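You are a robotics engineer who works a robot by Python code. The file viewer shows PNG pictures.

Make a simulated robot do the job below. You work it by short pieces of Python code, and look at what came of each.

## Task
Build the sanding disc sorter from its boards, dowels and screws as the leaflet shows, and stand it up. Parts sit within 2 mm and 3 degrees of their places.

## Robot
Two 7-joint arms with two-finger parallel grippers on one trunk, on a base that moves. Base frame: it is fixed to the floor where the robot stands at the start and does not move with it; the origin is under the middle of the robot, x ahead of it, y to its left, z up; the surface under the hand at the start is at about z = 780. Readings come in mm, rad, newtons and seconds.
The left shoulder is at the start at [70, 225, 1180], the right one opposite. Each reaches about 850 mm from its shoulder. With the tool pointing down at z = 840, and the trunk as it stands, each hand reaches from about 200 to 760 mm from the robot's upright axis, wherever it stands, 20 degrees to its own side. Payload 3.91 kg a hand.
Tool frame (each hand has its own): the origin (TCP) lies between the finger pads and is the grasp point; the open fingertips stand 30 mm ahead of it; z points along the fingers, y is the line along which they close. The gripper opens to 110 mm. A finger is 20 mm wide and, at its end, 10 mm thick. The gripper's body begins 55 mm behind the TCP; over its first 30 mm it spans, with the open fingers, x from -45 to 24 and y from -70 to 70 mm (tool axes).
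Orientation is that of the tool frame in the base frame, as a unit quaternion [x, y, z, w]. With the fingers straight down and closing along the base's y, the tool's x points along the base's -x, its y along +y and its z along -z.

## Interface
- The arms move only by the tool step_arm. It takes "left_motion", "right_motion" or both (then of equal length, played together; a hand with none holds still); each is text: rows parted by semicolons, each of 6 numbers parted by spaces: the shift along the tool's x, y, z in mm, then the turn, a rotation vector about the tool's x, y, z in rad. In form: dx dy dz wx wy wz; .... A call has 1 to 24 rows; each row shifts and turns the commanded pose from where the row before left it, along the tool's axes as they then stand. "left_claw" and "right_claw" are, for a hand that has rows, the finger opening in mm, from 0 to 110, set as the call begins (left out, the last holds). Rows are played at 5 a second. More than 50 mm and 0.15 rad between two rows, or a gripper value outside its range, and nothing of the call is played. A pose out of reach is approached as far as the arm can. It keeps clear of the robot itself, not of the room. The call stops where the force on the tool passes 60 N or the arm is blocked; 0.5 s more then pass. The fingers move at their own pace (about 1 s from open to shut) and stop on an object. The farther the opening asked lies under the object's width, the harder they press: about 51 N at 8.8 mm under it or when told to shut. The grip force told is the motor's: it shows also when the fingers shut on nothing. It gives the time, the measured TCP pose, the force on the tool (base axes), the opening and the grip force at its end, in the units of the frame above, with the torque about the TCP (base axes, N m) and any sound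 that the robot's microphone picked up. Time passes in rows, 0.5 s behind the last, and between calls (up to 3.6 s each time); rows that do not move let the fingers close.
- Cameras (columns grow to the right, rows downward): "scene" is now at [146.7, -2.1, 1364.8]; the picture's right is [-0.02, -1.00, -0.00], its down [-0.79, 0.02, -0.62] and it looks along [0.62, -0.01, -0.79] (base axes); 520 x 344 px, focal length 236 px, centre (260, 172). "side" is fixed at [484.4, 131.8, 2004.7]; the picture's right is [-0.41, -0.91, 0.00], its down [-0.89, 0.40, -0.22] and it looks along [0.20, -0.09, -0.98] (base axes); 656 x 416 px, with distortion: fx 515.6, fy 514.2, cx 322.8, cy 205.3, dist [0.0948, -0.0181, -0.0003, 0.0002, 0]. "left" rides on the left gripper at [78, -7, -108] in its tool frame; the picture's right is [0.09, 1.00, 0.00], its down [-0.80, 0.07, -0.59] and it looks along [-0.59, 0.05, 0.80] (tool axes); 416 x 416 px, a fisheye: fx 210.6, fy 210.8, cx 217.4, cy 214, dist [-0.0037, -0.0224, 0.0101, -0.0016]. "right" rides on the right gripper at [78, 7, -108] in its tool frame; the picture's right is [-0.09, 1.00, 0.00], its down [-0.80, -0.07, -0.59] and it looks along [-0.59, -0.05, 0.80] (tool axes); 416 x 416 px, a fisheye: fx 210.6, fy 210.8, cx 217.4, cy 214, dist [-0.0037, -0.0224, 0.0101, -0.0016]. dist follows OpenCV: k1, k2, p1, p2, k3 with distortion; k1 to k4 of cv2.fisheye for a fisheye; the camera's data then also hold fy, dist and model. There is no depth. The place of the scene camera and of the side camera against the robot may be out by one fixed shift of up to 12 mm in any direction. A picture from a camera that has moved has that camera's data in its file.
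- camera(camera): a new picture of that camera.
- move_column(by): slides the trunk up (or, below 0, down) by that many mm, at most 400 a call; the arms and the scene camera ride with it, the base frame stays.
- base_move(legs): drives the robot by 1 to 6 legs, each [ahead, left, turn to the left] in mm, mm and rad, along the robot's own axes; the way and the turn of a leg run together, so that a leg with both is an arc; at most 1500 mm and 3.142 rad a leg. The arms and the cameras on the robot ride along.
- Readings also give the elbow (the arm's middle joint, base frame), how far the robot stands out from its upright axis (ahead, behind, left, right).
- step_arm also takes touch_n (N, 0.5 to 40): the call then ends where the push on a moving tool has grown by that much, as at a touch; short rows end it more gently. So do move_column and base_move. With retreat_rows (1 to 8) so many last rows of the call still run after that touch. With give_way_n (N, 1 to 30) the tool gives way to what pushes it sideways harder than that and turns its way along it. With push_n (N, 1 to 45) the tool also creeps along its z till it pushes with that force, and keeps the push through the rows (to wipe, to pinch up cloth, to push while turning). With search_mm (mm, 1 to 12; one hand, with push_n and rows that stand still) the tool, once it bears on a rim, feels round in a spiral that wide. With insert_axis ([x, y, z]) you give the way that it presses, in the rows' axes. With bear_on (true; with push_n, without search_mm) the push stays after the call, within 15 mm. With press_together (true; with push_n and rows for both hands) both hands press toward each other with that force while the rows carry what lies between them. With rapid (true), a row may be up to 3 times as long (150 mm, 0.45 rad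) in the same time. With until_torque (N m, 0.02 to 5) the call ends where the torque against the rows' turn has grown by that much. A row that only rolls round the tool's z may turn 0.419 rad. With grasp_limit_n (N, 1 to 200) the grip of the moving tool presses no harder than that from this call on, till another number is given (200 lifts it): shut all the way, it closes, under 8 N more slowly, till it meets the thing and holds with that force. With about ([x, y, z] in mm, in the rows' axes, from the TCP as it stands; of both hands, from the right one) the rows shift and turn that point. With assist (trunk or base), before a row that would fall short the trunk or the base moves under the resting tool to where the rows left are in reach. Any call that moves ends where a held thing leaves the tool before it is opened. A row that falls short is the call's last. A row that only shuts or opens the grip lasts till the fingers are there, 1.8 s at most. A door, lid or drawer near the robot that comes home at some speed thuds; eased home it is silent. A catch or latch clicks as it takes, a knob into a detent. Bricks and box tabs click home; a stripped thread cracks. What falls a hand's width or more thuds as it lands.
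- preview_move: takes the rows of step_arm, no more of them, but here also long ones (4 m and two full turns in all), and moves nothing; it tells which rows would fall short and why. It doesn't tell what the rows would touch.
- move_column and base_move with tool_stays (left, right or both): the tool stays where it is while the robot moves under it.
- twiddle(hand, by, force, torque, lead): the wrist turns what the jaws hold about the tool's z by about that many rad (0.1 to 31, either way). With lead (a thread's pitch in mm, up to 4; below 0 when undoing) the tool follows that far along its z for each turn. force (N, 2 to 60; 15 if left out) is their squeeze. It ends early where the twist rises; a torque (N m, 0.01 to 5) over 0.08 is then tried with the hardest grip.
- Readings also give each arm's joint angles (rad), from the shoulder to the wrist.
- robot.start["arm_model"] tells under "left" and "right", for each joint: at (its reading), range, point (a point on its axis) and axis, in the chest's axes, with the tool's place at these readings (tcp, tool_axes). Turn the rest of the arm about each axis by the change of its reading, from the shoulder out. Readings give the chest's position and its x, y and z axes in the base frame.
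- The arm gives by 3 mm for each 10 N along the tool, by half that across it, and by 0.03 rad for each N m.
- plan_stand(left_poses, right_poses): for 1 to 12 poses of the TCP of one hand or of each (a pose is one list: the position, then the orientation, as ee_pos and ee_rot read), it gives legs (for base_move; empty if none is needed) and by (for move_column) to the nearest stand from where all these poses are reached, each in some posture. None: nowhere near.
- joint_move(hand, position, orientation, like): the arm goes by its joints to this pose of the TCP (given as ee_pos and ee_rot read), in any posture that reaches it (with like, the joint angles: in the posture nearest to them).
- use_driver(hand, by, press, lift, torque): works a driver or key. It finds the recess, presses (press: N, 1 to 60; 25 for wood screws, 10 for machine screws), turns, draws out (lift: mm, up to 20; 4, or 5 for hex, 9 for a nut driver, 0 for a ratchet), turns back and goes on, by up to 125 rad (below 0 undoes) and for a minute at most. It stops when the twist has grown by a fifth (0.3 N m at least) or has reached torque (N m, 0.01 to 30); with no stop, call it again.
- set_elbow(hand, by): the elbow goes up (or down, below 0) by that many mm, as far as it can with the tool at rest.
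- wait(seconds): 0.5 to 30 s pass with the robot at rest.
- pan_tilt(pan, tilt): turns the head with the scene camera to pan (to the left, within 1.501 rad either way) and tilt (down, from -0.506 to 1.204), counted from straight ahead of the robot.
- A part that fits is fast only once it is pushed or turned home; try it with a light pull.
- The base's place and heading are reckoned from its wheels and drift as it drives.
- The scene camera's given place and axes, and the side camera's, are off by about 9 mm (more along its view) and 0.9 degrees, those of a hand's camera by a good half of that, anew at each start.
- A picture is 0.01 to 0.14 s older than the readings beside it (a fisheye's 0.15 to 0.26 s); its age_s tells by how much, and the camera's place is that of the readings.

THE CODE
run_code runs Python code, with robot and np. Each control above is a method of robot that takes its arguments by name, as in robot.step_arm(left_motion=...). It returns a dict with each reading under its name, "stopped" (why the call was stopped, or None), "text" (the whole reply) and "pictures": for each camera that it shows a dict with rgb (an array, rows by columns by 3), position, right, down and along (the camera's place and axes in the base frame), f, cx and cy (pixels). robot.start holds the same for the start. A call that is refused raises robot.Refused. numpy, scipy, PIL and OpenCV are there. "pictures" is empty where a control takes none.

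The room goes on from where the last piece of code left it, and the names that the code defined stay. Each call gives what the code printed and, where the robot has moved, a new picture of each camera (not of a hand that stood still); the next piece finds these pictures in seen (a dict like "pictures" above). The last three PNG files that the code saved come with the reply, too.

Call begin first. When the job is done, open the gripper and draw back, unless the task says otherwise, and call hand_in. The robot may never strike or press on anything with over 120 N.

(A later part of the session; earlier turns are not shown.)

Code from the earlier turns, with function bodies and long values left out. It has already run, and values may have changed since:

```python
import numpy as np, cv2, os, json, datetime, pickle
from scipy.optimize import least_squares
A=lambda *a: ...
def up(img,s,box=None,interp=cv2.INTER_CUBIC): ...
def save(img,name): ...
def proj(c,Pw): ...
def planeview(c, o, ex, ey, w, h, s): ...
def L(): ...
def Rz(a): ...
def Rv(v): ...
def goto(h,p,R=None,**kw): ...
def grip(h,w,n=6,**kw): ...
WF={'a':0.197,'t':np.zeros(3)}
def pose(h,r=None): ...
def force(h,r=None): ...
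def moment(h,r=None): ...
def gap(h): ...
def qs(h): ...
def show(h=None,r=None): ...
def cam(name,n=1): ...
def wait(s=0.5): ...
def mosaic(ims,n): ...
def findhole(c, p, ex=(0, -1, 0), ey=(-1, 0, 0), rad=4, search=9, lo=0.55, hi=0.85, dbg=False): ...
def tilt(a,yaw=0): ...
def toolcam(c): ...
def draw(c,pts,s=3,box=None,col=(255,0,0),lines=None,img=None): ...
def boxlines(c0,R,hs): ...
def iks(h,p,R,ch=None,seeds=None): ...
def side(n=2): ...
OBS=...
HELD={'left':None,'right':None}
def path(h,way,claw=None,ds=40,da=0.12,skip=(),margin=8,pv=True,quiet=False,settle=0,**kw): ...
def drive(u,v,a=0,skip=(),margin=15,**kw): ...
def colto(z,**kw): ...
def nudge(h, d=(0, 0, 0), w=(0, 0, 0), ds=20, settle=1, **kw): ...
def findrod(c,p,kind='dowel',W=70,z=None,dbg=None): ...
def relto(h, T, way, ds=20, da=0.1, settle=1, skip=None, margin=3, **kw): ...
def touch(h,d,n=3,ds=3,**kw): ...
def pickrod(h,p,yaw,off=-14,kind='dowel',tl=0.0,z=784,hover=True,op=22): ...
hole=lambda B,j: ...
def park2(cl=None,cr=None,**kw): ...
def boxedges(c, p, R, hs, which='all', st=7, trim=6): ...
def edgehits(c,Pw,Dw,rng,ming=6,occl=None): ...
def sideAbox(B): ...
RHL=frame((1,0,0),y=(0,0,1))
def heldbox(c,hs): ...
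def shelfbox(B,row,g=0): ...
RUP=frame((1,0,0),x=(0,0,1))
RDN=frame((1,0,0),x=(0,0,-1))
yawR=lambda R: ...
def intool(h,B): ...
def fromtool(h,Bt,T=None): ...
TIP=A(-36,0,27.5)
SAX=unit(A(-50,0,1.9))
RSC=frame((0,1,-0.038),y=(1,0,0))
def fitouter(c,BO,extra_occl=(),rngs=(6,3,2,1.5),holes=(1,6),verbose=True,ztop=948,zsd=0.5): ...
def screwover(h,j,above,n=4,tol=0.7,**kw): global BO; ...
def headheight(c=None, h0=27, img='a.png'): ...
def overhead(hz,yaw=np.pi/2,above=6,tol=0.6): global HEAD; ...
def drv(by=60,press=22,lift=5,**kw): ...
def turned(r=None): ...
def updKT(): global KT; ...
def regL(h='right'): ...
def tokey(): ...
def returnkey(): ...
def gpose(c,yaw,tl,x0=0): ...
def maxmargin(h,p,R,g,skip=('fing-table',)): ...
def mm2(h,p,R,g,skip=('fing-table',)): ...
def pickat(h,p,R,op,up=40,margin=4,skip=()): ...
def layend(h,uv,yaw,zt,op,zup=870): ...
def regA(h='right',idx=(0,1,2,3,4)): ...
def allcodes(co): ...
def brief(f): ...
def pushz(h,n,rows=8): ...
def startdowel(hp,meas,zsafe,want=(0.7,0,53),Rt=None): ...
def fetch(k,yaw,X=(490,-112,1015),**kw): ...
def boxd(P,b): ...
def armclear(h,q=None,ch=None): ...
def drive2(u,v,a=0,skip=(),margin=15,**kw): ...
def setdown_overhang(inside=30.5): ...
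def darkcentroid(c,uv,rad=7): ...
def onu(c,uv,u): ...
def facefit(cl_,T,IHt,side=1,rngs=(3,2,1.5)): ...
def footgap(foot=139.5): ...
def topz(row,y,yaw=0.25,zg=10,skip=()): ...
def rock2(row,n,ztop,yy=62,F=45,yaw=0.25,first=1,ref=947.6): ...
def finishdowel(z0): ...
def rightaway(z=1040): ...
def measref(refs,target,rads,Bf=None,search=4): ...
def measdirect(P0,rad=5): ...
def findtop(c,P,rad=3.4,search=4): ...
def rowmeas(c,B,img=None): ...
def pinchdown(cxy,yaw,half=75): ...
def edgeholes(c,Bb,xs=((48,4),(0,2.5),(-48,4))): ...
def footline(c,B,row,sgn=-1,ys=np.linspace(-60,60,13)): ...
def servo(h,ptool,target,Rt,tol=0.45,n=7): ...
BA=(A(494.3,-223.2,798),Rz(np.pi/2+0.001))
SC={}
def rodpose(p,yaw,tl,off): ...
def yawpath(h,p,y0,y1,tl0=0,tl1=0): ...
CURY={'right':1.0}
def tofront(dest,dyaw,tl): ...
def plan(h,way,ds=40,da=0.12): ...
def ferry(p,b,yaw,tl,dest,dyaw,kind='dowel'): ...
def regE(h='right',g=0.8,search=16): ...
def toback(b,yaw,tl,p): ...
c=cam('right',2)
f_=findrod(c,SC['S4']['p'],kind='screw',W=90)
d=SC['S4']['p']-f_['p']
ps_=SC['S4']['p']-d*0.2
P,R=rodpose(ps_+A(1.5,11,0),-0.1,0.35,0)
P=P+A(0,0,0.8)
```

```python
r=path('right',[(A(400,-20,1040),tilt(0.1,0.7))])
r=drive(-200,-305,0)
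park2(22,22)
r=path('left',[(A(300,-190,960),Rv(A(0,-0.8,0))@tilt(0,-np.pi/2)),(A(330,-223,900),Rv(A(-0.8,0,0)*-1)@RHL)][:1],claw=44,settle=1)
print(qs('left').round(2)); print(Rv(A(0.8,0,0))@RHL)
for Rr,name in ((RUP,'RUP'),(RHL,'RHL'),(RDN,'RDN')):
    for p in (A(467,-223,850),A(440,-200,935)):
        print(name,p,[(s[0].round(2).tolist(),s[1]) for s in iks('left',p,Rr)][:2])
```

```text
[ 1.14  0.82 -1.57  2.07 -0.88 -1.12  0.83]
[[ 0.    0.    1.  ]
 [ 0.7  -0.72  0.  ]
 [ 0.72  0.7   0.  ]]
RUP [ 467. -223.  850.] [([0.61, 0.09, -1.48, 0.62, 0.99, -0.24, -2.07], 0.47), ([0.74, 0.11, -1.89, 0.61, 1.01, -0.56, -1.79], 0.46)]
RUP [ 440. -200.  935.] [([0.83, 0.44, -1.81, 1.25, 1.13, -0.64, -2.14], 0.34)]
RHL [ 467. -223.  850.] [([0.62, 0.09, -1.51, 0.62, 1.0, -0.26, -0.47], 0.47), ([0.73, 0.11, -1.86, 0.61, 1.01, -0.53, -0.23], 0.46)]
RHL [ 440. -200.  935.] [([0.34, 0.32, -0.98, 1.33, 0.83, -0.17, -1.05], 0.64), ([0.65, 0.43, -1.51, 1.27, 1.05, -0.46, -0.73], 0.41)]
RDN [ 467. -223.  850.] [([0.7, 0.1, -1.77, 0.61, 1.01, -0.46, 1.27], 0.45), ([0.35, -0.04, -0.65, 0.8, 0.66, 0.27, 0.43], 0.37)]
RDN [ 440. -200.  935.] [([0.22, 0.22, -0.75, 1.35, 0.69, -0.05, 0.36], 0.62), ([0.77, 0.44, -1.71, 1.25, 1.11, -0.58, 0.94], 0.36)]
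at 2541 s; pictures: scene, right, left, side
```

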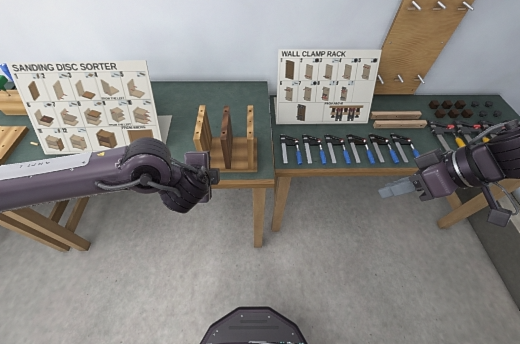

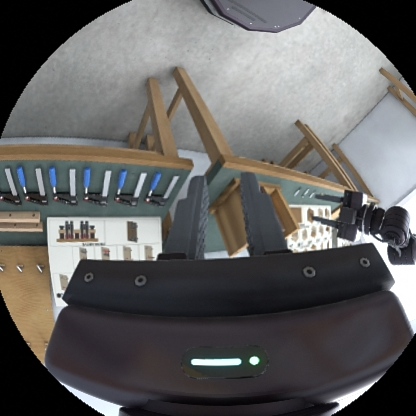

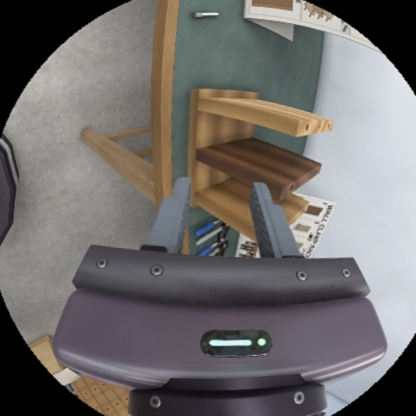

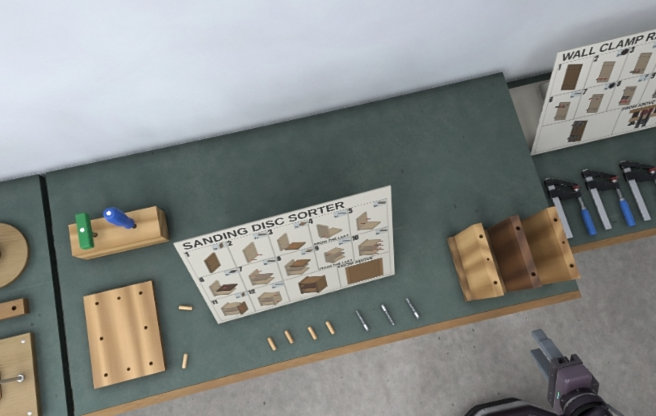

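```python
r=colto(1255)
r=path('left',[(A(330,-215,890),Rv(A(0.8,0,0))@RHL),(A(345,-223,850),RUP)],claw=44,settle=2)
cl_=cam('left',3)
def fitE(c,B,rows=(78,0,-78),sides=(0,),sd=(6,6,1,0.003,0.003,0.02),rngs=(8,5,3,2,1.5),verbose=True):
    # joint fit of the frontal faces of the boards, in the frame B (inner face of side A)
    boxes=[(A(r_,0,75),A(9,75,75)) for r_ in rows]+[(A(0,0,-9 if s==0 else 159),A(100,75,9)) for s in sides]
    x=np.zeros(6); sd=A(sd) if len(sd)==3 else np.array(sd,float)
    st=lambda x:(B[0]+B[1]@x[:3],B[1]@Rv(x[3:]))
    for rg in rngs:
        p,R=st(x); data=[]
        for i,(c0,hs) in enumerate(boxes):
            Q,D=boxedges(c,p+R@c0,R,hs,'all')
            if len(Q)==0: continue
            oc=[(p+R@b0,R,h0) for j,(b0,h0) in enumerate(boxes) if j!=i]
            ok,hit,nn=edgehits(c,p+(Q+c0)@R.T,D@R.T,rg,6,oc)
            data.append((Q[ok]+c0,hit[ok],nn[ok]))
        Q=np.vstack([d[0] for d in data]); H=np.vstack([d[1] for d in data]); N=np.vstack([d[2] for d in data])
        def res(x):
            p,R=st(x); return np.r_[((proj(c,p+Q@R.T)-H)*N).sum(1)/0.3,x/sd]
        s=least_squares(res,x,x_scale=[1,1,1,.01,.01,.01],loss='cauchy' if rg<5 else 'soft_l1',f_scale=1.5 if rg<3 else 4); x=s.x
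    p,R=st(x); e=s.fun[:-6]*0.3
    if verbose: print('E',p.round(2),'turn',x[3:].round(4).tolist(),'n',len(e),'med',np.median(abs(e)).round(2),'inl',(abs(e)<0.6).mean().round(2))
    fitE.lines=sum([list(boxlines(p+R@c0,R,hs)) for c0,hs in boxes],[])
    return p,R
Bq=fitE(cl_,BA)
save(draw(cl_,None,3,(60,20,380,280),lines=fitE.lines),'a.png')
```

```text
E [ 495.47 -223.9   796.99] turn [-0.0005, -0.004, -0.0031] n 315 med 0.22 inl 0.87
at 2550 s; pictures: scene, right, left, side, a.png
```

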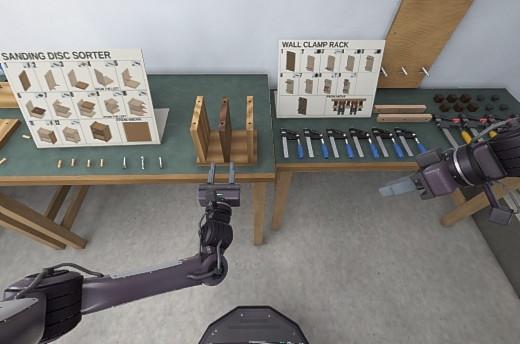

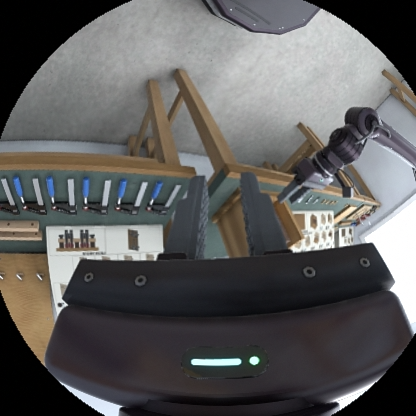

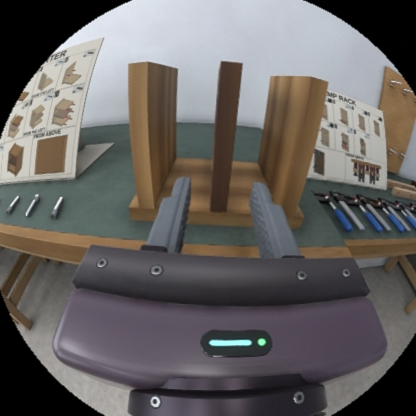

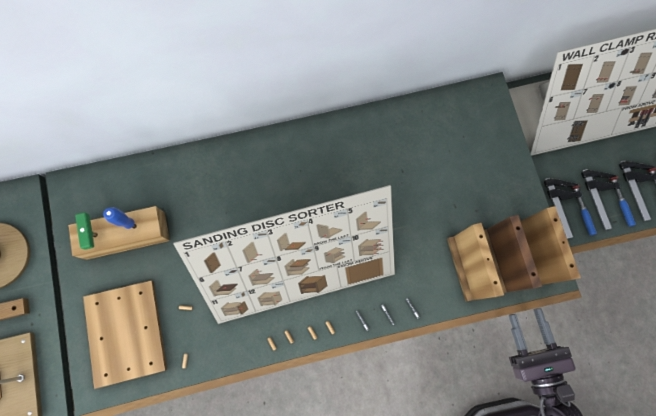

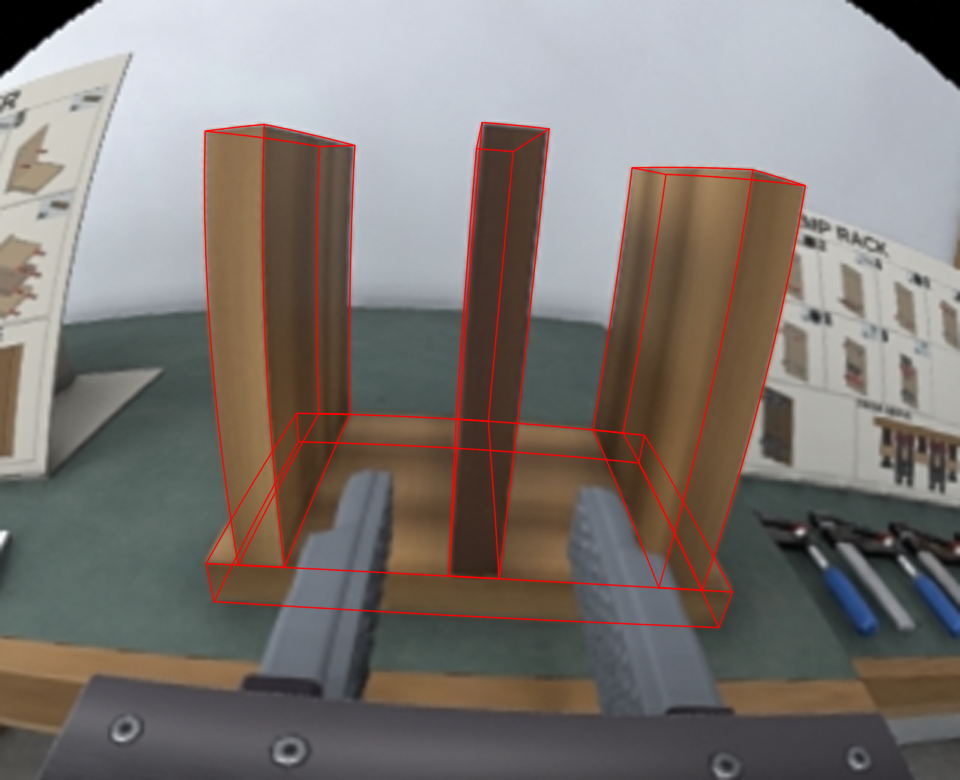

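```python
BA=(A(Bq[0][0],Bq[0][1],798),Rz(yawR(Bq[1])))
EK=('sideA','sh1','sh2','sh3','sideB')
def popE():
    for k in EK: OBS.pop(k,None)
popE()
def slidein(h,B,zg,Rh,depth=27):
    tgt=B[0]+B[1]@A(0,0,0); Ry=Rz(yawR(B[1])-np.pi/2) if abs(B[1][2,2])>0.9 and B[1][2,2]>0 else None
    return tgt
Ry=Rz(yawR(BA[1])-np.pi/2)
tgt=A(BA[0][0],BA[0][1],849)-Ry[:,0]*27
r=relto('left',cl_['T'],[(tgt-Ry[:,0]*90,Ry@RUP)],margin=3)
e=tgt-Ry[:,0]*90-pose('left')[0]; print(e.round(1)); nudge('left',e*A(0,1,1))
t=touch('left',Ry[:,0]*45,n=4); t=t or touch('left',Ry[:,0]*(tgt[0]-pose('left')[0][0]),n=4); print(t,(pose('left')[0]-tgt).round(1),force('left').round(1))
grip('left',0,n=7); print(gap('left'),force('left').round(1),moment('left').round(2))
BAt=intool('left',BA); print(BAt[0])
nudge('left',(0,0,14),ds=3,settle=3); print(gap('left'),force('left').round(1),moment('left').round(2))
tc=toolcam(cam('left',3)); BAt2=fitE(tc,BAt,sd=(2,2,2,0.03,0.01,0.01),rngs=(5,3,2,1.5))
save(draw(tc,None,3,(20,0,416,280),lines=fitE.lines),'a.png')
```

```text
[-0.3  0.1 -0.9]
False [ 0.1 -0.1  0.8] [0.2 0.3 0.8]
17.8 [-1.3 -2.3  1.5] [-0.06  0.85 -0.16]
[-49.3    0.09  25.73]
17.8 [ -0.5  -0.3 -12.2] [-0.01  0.33  0.  ]
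E [-50.72  -0.05  26.66] turn [-0.0026, -0.0053, 0.0005] n 172 med 0.22 inl 0.88
at 2562 s; pictures: scene, left, side, a.png
```

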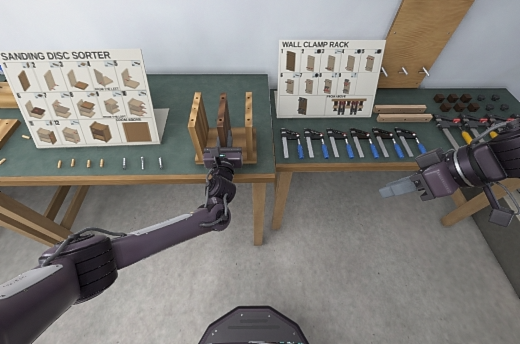

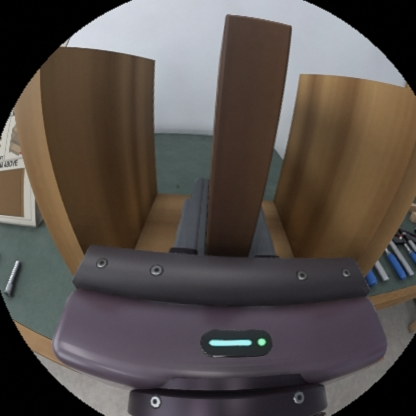

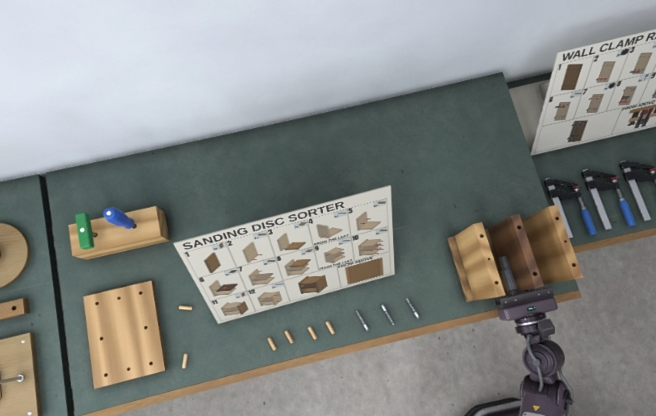

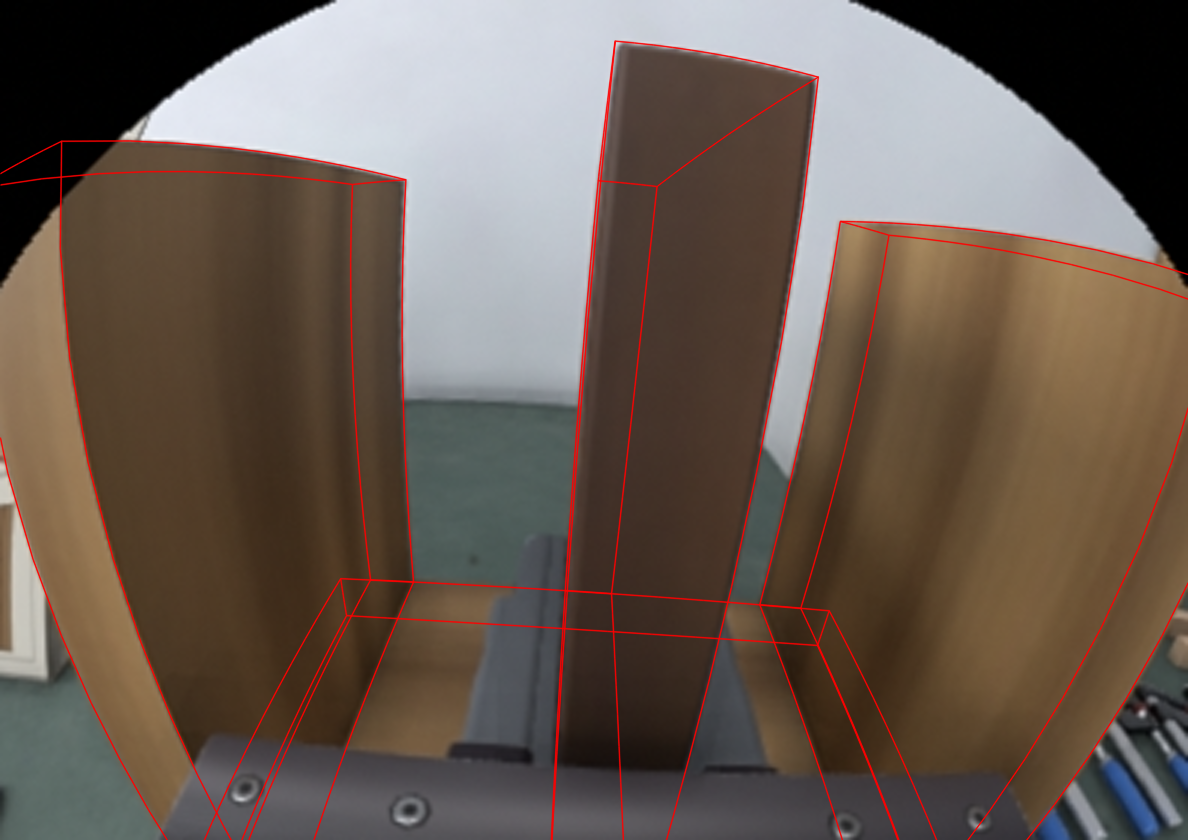

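```python
BAt=BAt2
HELD['left']=heldbox((BAt[0][0]+66,0,BAt[0][2]),(84,100,75))
r=path('left',[(A(455,-210,940),RUP)],ds=12,skip=('held-table',))
def rollpath(h,p,R0,ang,da=0.07):
    n=int(np.ceil(abs(ang)/0.8))
    return path(h,[(A(p),Rv(A(ang*(i+1)/n,0,0))@R0) for i in range(n)],da=da,settle=2)
r=rollpath('left',(450,-200,940),RUP,-np.pi/2)
tc=toolcam(cam('left',3)); B_=fitE(tc,BAt,sd=(2,2,2,0.03,0.03,0.01),rngs=(5,3,2,1.5)); a1=draw(tc,None,2,(20,0,416,280),lines=fitE.lines)
print(force('left').round(1),moment('left').round(2))
r=rollpath('left',(440,-200,935),RHL,-np.pi/2)
tc=toolcam(cam('left',3)); B_=fitE(tc,BAt,sd=(2,2,2,0.03,0.03,0.01),rngs=(5,3,2,1.5)); a2=draw(tc,None,2,(20,0,416,280),lines=fitE.lines)
save(mosaic([a1,a2],2),'a.png')
show()
```

```text
E [-50.74  -0.09  26.52] turn [0.0004, 0.0003, -0.0002] n 175 med 0.14 inl 0.91
[ -0.4  -0.2 -12.4] [0.03 0.33 0.02]
E [-50.75  -0.14  26.51] turn [0.001, -0.0007, -0.0004] n 166 med 0.22 inl 0.85
left p [ 439.28 -199.52  934.1 ] z [1.0, -0.003, 0.002] y [0.003, 1.0, 0.005] F [  0.2  -0.3 -12. ] M [0.03 0.33 0.  ] gap 17.8 51.2 q [ 0.12  0.14 -0.56  1.53  0.55 -0.07  0.16]
right p [ 195.08 -610.14 1012.5 ] z [0.21, 0.463, -0.861] y [-0.561, 0.779, 0.282] F [-1.3 -0.3 -0.3] M [0.01 0.02 0.01] gap 22.3 0.1 q [ 2.04  1.66 -2.04  2.16 -1.16  0.28  1.57]
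base [-195.357, -305.625, -0.008] chest z 1251.3 t 2575.6
at 2576 s; pictures: scene, left, side, a.png
```

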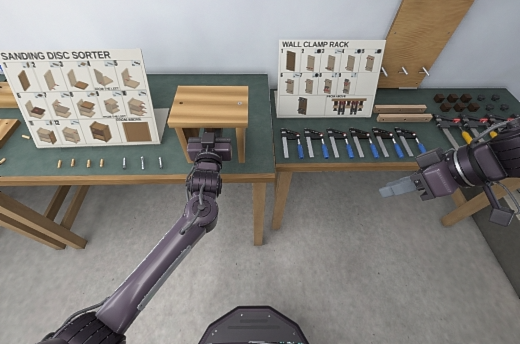

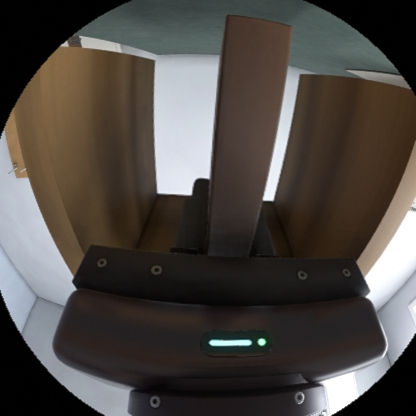

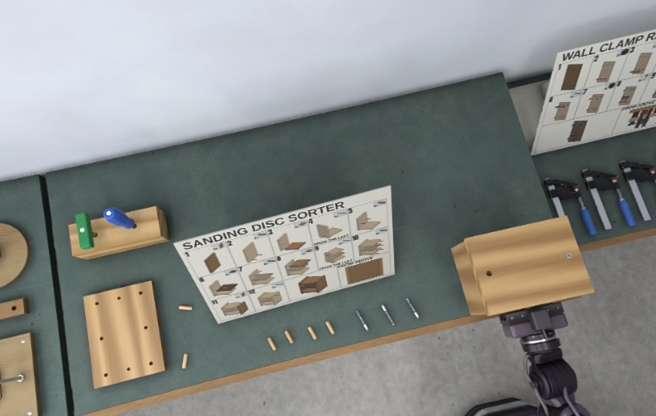

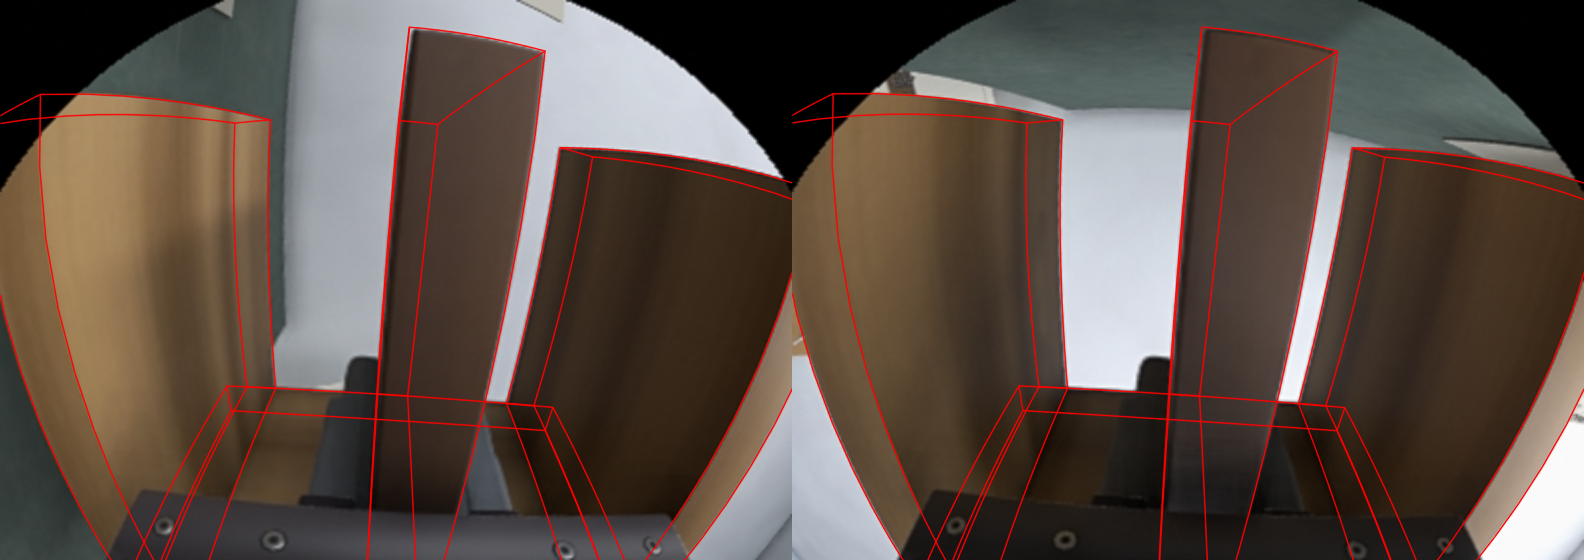

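```python
BAt=B_
Bw=fromtool('left',BAt); print('up axis',(-Bw[1][:,2]).round(4).tolist())
w=np.cross(-Bw[1][:,2],A(0,0,1)); nudge('left',(0,0,0),w)
r=goto('left',A(440,-200,889),pose('left')[1],skip=('held-table',),ds=12,settle=1)
t=touch('left',(0,0,-16),n=8,ds=1.5); print(t,pose('left')[0],force('left').round(1),moment('left').round(2))
def unload(h,keep=1.0,n=6):
    for i in range(n):
        wait(0.5); F=force(h)
        if F[2]>-keep: break
        nudge(h,(0,0,max(F[2]*0.3,-2.5)))
    print('unloaded',pose(h)[0],force(h).round(1),moment(h).round(2))
unload('left')
BF=fromtool('left',BAt); print(BF[0],BF[1].round(3))
grip('left',44,n=6); HELD['left']=None
t=touch('left',(-55,0,0),n=5); t=touch('left',(-55,0,0),n=5)
cl_=cam('left',3); BF=fitE(cl_,BF,sd=(3,3,1,0.003,0.003,0.02),rngs=(5,3,2,1.5))
save(draw(cl_,None,3,(60,20,380,280),lines=fitE.lines),'a.png')
```

```text
up axis [-0.0005, -0.0092, 1.0]
True [ 440.72 -201.41  879.3 ] [-0.1 -0.4 -9. ] [0.25 0.13 0.06]
unloaded [ 439.53 -199.66  880.1 ] [0.3 1.  2.2] [ 0.28  0.3  -0.01]
[ 465.88 -199.78  930.94] [[-0.01 -1.    0.  ]
 [-1.    0.01  0.  ]
 [-0.   -0.   -1.  ]]
E [ 467.48 -200.16  930.2 ] turn [-0.0001, -0.0018, -0.0011] n 298 med 0.18 inl 0.92
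at 2593 s; pictures: scene, left, side, a.png
```

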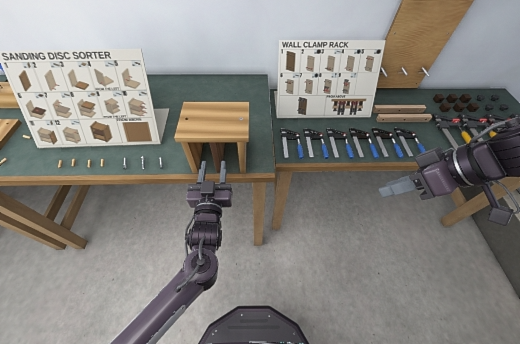

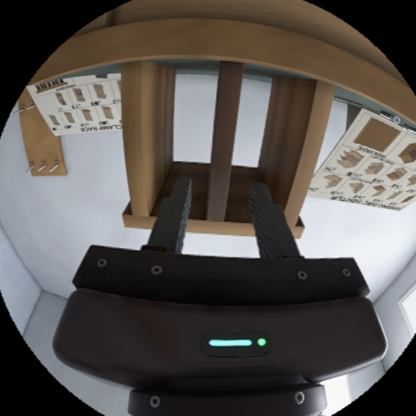

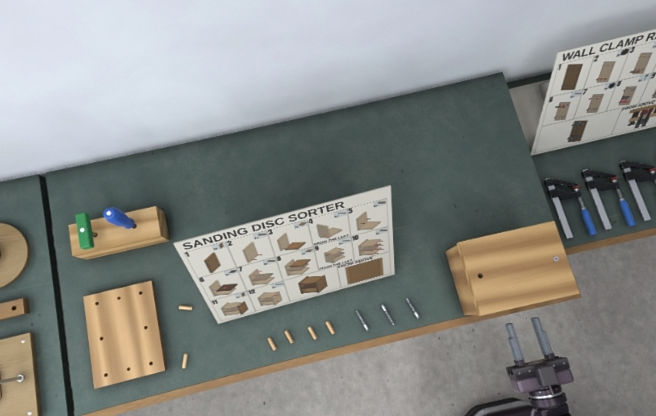

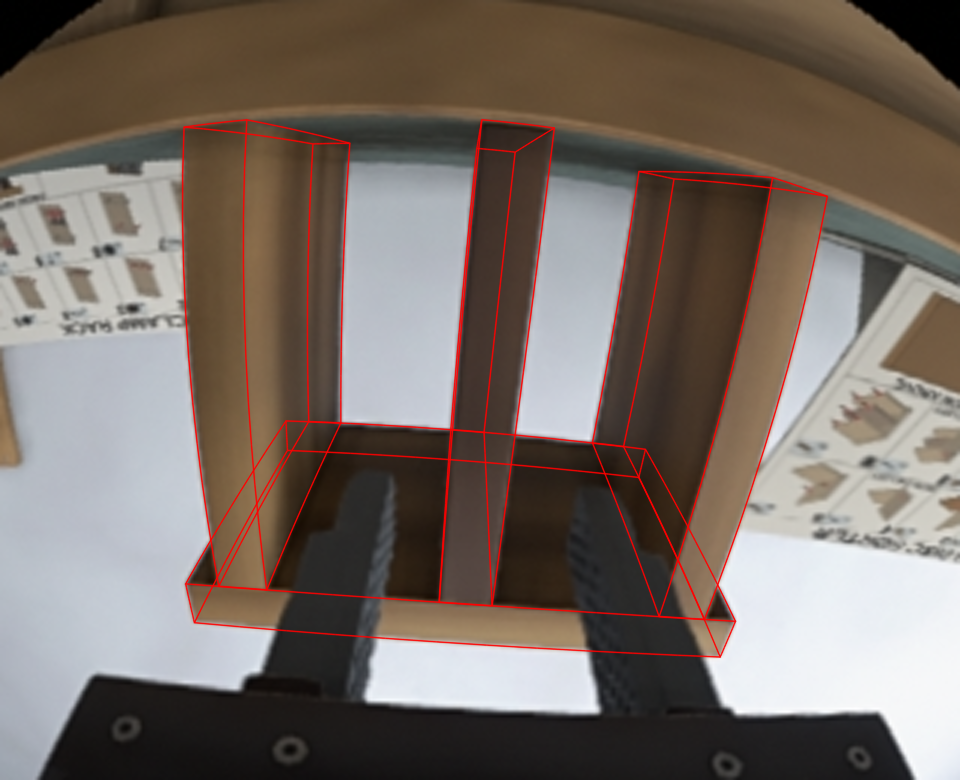

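```python
def setE(B,withB=False):
    popE(); OBS['sideA']=sideAbox(B)
    for k,r_ in (('sh1',78),('sh2',0),('sh3',-78)): OBS[k]=shelfbox(B,r_)
    if withB: OBS['sideB']=(B[0]+B[1]@A(0,0,159),B[1],A(100,75,9))
setE(BF); print(OBS['sideA'][0],OBS['sh1'][0])
BO=(A(BF[0][0],BF[0][1],948),Rz(yawR(BF[1])+np.pi)); print(hole(BO,6),hole(BO,1))
r=path('left',[(A(290,-190,890),RDN),(A(290,-100,960),tilt(0.8,0)),(A(300,0,1000),tilt(0.2,-0.3))],claw=22)
r=drive(-70,-230,0)
print(qs('left').round(2),L()['left_elbow'])
c=side(3)
for k,p in dict(S2=(430,0),S4=(430,60),S3=(430,120)).items():
    f_=findrod(c,A(p[0],p[1],784),kind='screw',W=70)
    if f_: f_.pop('im',None); SC[k]=f_; print(k,f_['p'].round(1),f_['d'].round(2),round(f_['len'],1))
RSL=np.diag([1,-1,1])@RSC@np.diag([1,-1,1]); print(RSL)
for p in (A(467,-95,1000),A(467,-95,960)):
    print([(s[0].round(2).tolist(),s[1]) for s in iks('left',p,RSL)])
```

```text
[ 467.47 -200.2   939.2 ] [ 467.31 -277.87  854.9 ]
[ 467.74 -122.16  948.  ] [ 467.21 -278.16  948.  ]
[ 1.41  1.16 -1.36  1.83 -1.46 -0.11  1.93] [160.9, 212.5, 1237.6]
[[ 0.   -1.    0.  ]
 [-0.04  0.   -1.  ]
 [ 1.    0.   -0.04]]
[([1.2, 0.94, -1.78, 1.36, 0.23, 1.13, -1.9], 0.78)]
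[([1.12, 0.87, -1.78, 1.25, 0.27, 1.16, -1.93], 0.79)]
at 2601 s; pictures: scene, right, left, side
```

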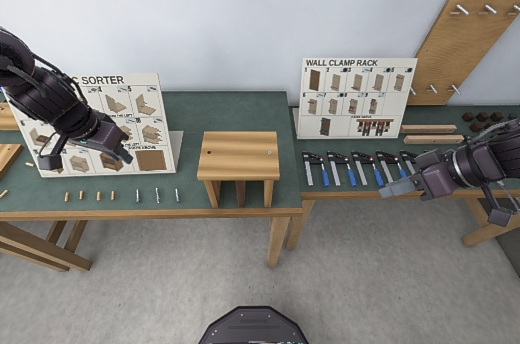

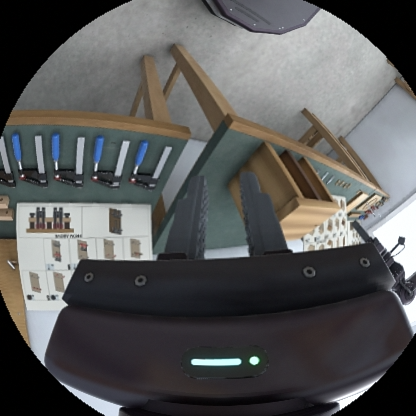

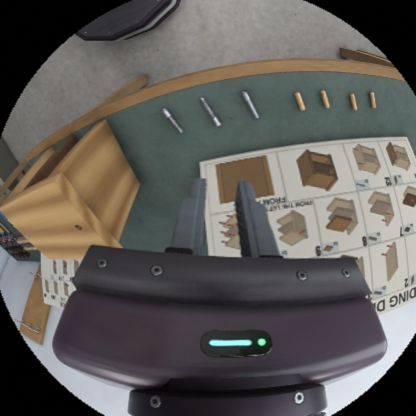

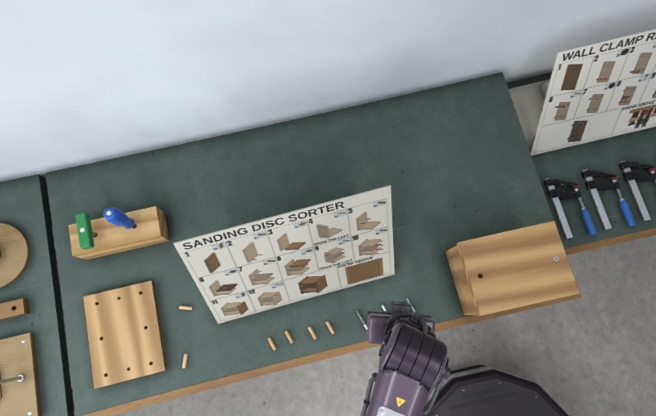

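```python
c=cam('left',2)
for k,p in dict(S2=(430,0),S4=(430,60),S3=(430,120)).items():
    f_=findrod(c,A(p[0],p[1],784),kind='screw',W=70)
    if f_: f_.pop('im',None); SC[k]=f_; print(k,f_['p'].round(1),f_['d'].round(2),round(f_['len'],1))
a0=planeview(c,A(430,60,784),A(0,-1,0),A(-1,0,0),190,80,5)
r=path('left',yawpath('left',A(430,60,940),-0.3,-2.84,0.2,0))
f_=pickrod('left',SC['S4']['p'],-2.84,off=-11,kind='screw')
tc=toolcam(cam('left',3))
a1=draw(tc,[TIP,TIP+A(50,0,-2)],6,(170,130,280,270))
save(a0,'a.png'); save(a1,'b.png')
```

```text
S2 [430.7  -3.4 784. ] [-0.95 -0.31  0.  ] 49.3
S4 [431.3  56.2 784. ] [-0.96 -0.28  0.  ] 52.5
S3 [431.  115.9 784. ] [-0.96 -0.3   0.  ] 48.6
rod at [430.54  54.84 784.  ] yaw -2.86 len 49.5 wid 6.8
touch True 0.9
gap 5.5 5.5 50.8
at 2613 s; pictures: scene, left, side, a.png, b.png
```

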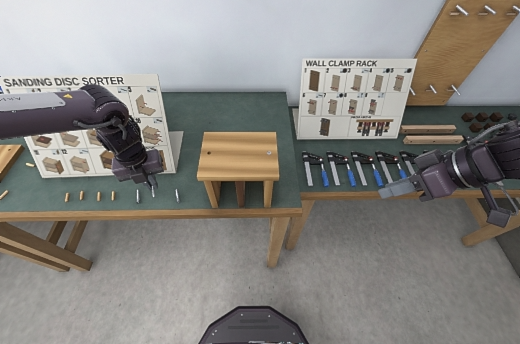

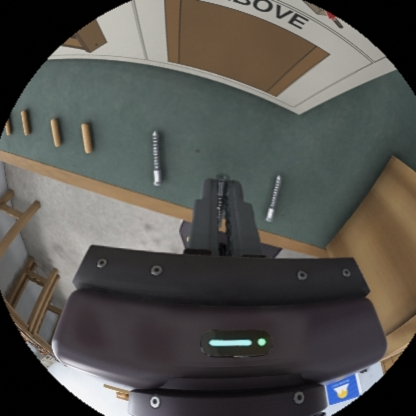

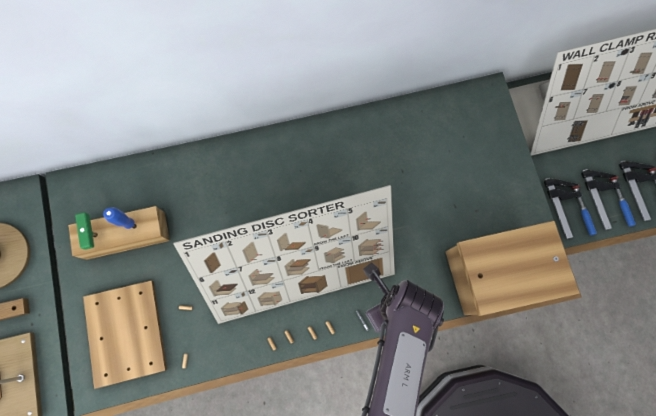

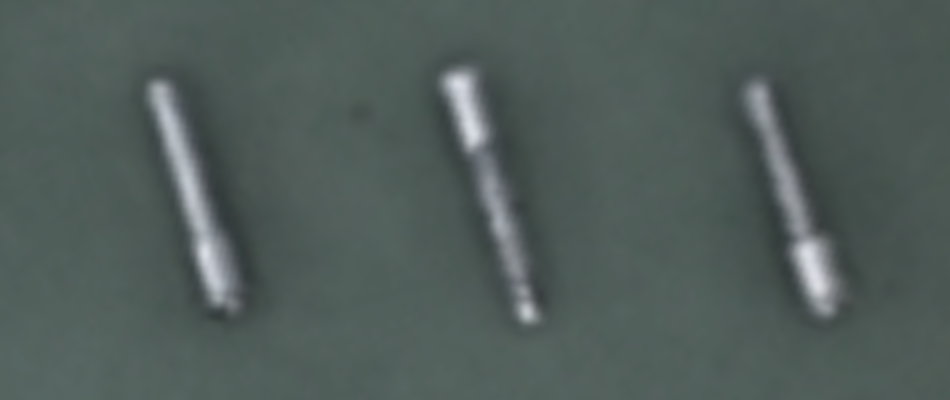

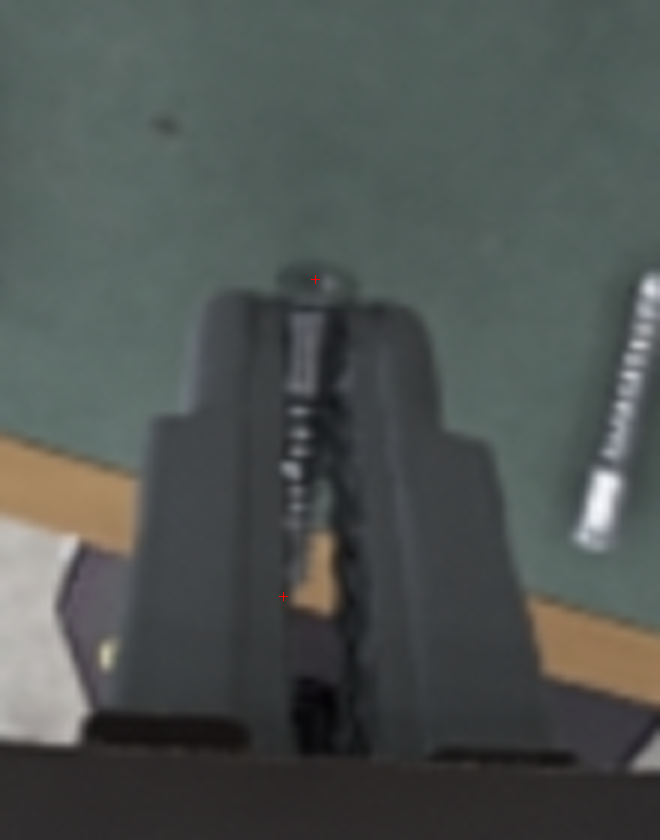

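```python
r=path('left',[(A(440,50,960),tilt(0,-2.86))]+yawpath('left',A(450,30,1040),-2.86,-3*np.pi/2)[0:],da=0.12) if False else None
r=path('left',[(A(440,55,950),tilt(0,-2.86)),(A(450,45,1020),tilt(0,-3.8)),(A(455,30,1030),tilt(-0.2,-4.71)),(A(460,-20,1030),tilt(-0.9,-4.71)),(A(466,-60,1020),RSL)],da=0.12)
print(qs('left').round(2),gap('left'))
tp=hole(BO,6)+A(0,0,22)-RSL@TIP
r=goto('left',tp,RSL,settle=2,margin=4)
c=cam('left',3)
BO2=fitouter(c,BO); print(hole(BO2,6))
f=findhole(c,hole(BO2,6),rad=4.8,search=5); print(f)
T=c['T']; save(draw(c,[hole(BO2,6),T[0]+T[1]@TIP],4,(110,110,330,280),lines=boxlines(BO2[0]-A(0,0,9),BO2[1],A(100,75,9))),'a.png')
```

```text
[ 1.13  1.03 -1.57  1.39 -0.1   1.19 -2.11] 5.5
box [ 466.22 -201.06  939.94] turn [-0.0008, 0.0012, 0.0029] size [200. 150.  18.] n 65 med px 0.08 inl 0.98
[ 466.25 -123.04  948.84]
{'p': array([ 461.14, -121.21,  948.84]), 'uv': array([223.29, 246.  ]), 'r': np.float64(3.4488553190858675), 'rough': np.float64(0.3227702662229756), 'col': array([99.07, 92.01, 85.74], dtype=float32)}
at 2622 s; pictures: scene, left, side, a.png
```

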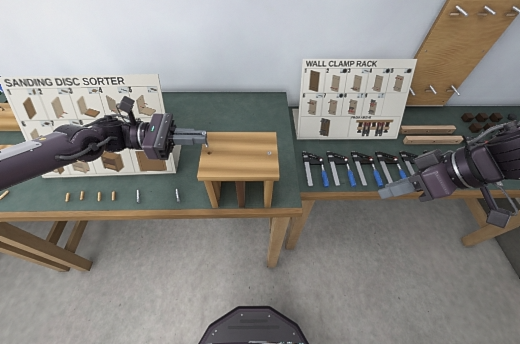

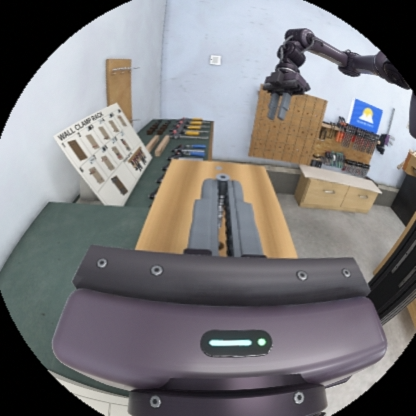

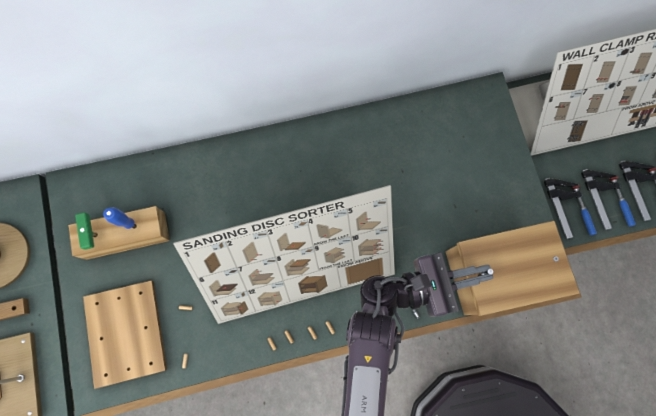

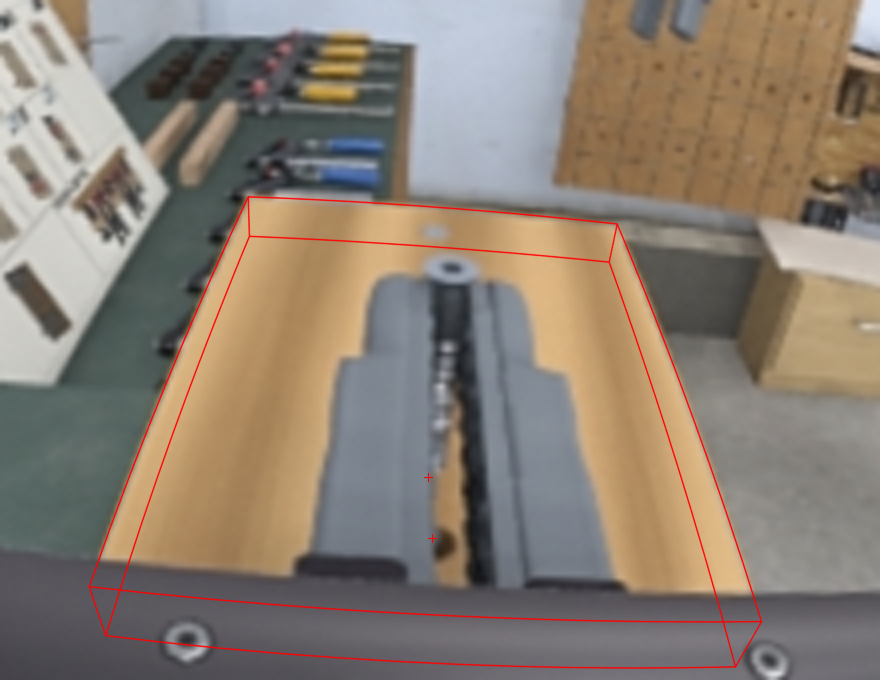

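```python
BO=BO2
c=screwover('left',6,5)
r=path('right',[(A(370,-330,1030),tilt(0.6,0.6)),(A(385,-195,985),tilt(0.85,0.55))],claw=100,settle=2)
cr_=cam('right',3); c=cam('left',3); T=c['T']; tip=T[0]+T[1]@TIP
uv=proj(cr_,tip); x0,y0=int(uv[0])-40,int(uv[1])-45
save(mosaic([draw(c,[hole(BO,6),tip],8,(180,165,260,255)),draw(cr_,[hole(BO,6),tip,tip-T[1]@SAX*50],8,(x0,y0,x0+80,y0+90))],2),'a.png')
```

```text
off [ -2.49  -1.94 -15.87] [-0.005, -0.003, -0.0] ztop 949.0
 off [-0.12 -0.82 -0.56] [-0.005, -0.004, -0.0] ztop 948.4
 off [0.52 0.05 0.12] [-0.006, -0.005, -0.0] ztop 948.2
at 2626 s; pictures: scene, right, left, side, a.png
```

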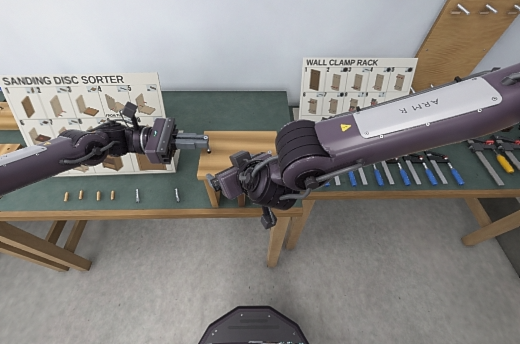

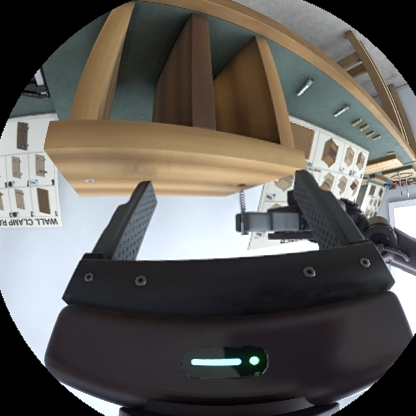

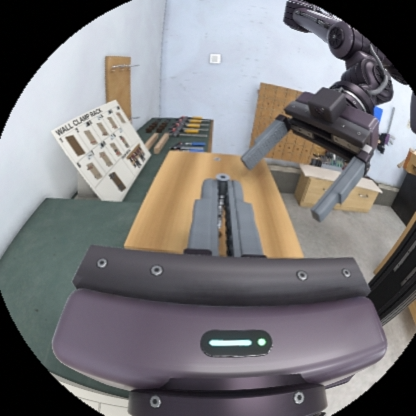

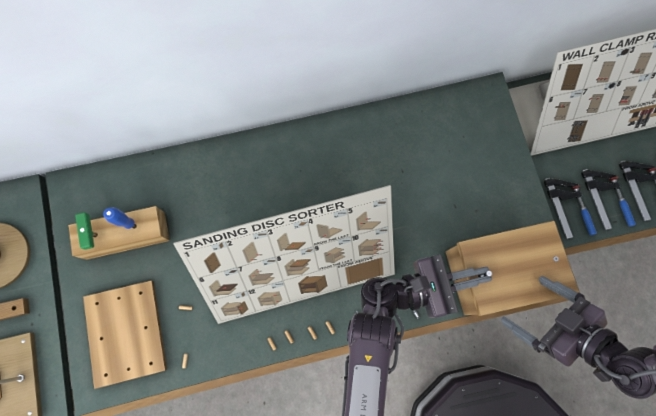

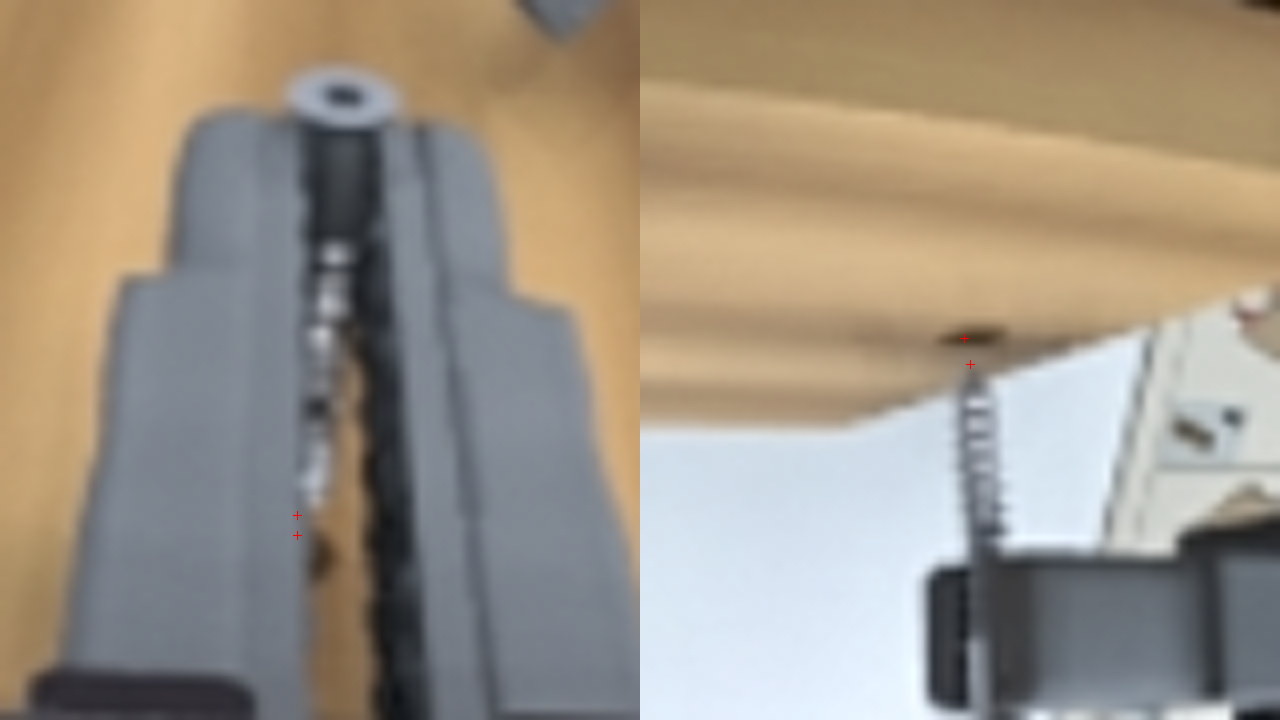

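```python
def tipdepth(h,ztop): p,R=pose(h); return ztop-(p+R@TIP)[2]
t=touch('left',(0,0,-27),n=3,ds=1.5); print(t,round(tipdepth('left',948.2),1),force('left').round(1))
cr_=cam('right',3); save(up(cr_['rgb'],8,(x0,y0,x0+80,y0+90)),'a.png')
```

```text
True 7.4 [ 0.9 -0.5  0.3]
at 2628 s; pictures: scene, left, side, a.png
```

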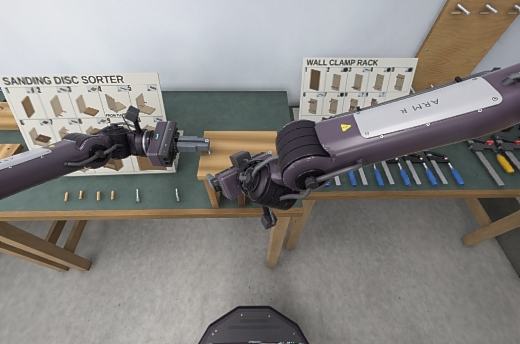

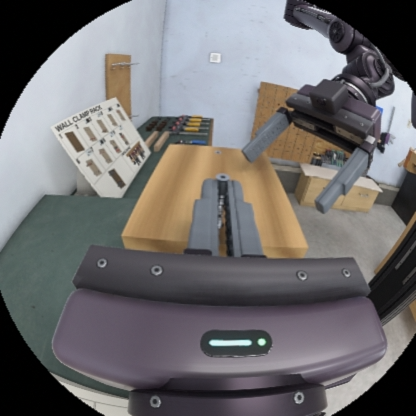

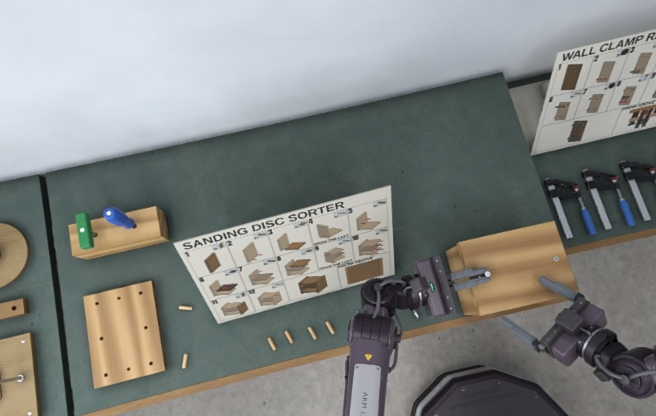

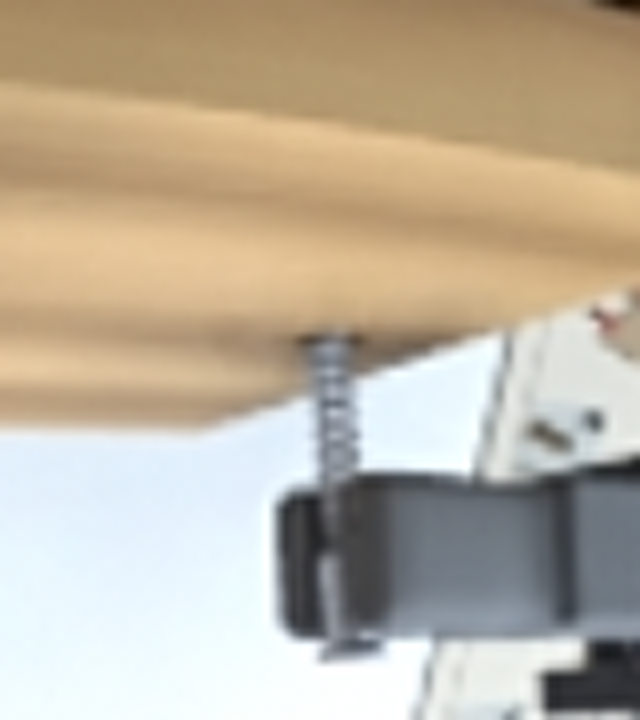

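```python
def seatscrew(h,ztop):
    for i in range(4):
        d=tipdepth(h,ztop)
        if d>19.5: break
        t=touch(h,(0,0,-(23-d)),n=5,ds=1.5,give_way_n=2); print(t,round(tipdepth(h,ztop),1),force(h).round(1),(pose(h)[0]+pose(h)[1]@TIP).round(1))
    return tipdepth(h,ztop)
seatscrew('left',948.2)
cr_=cam('right',3); save(up(cr_['rgb'],8,(x0,y0,x0+80,y0+90)),'a.png')
```

```text
False 20.1 [-0.6  3.5  1.4] [ 467.2 -123.9  928.1]
at 2631 s; pictures: scene, left, side, a.png
```

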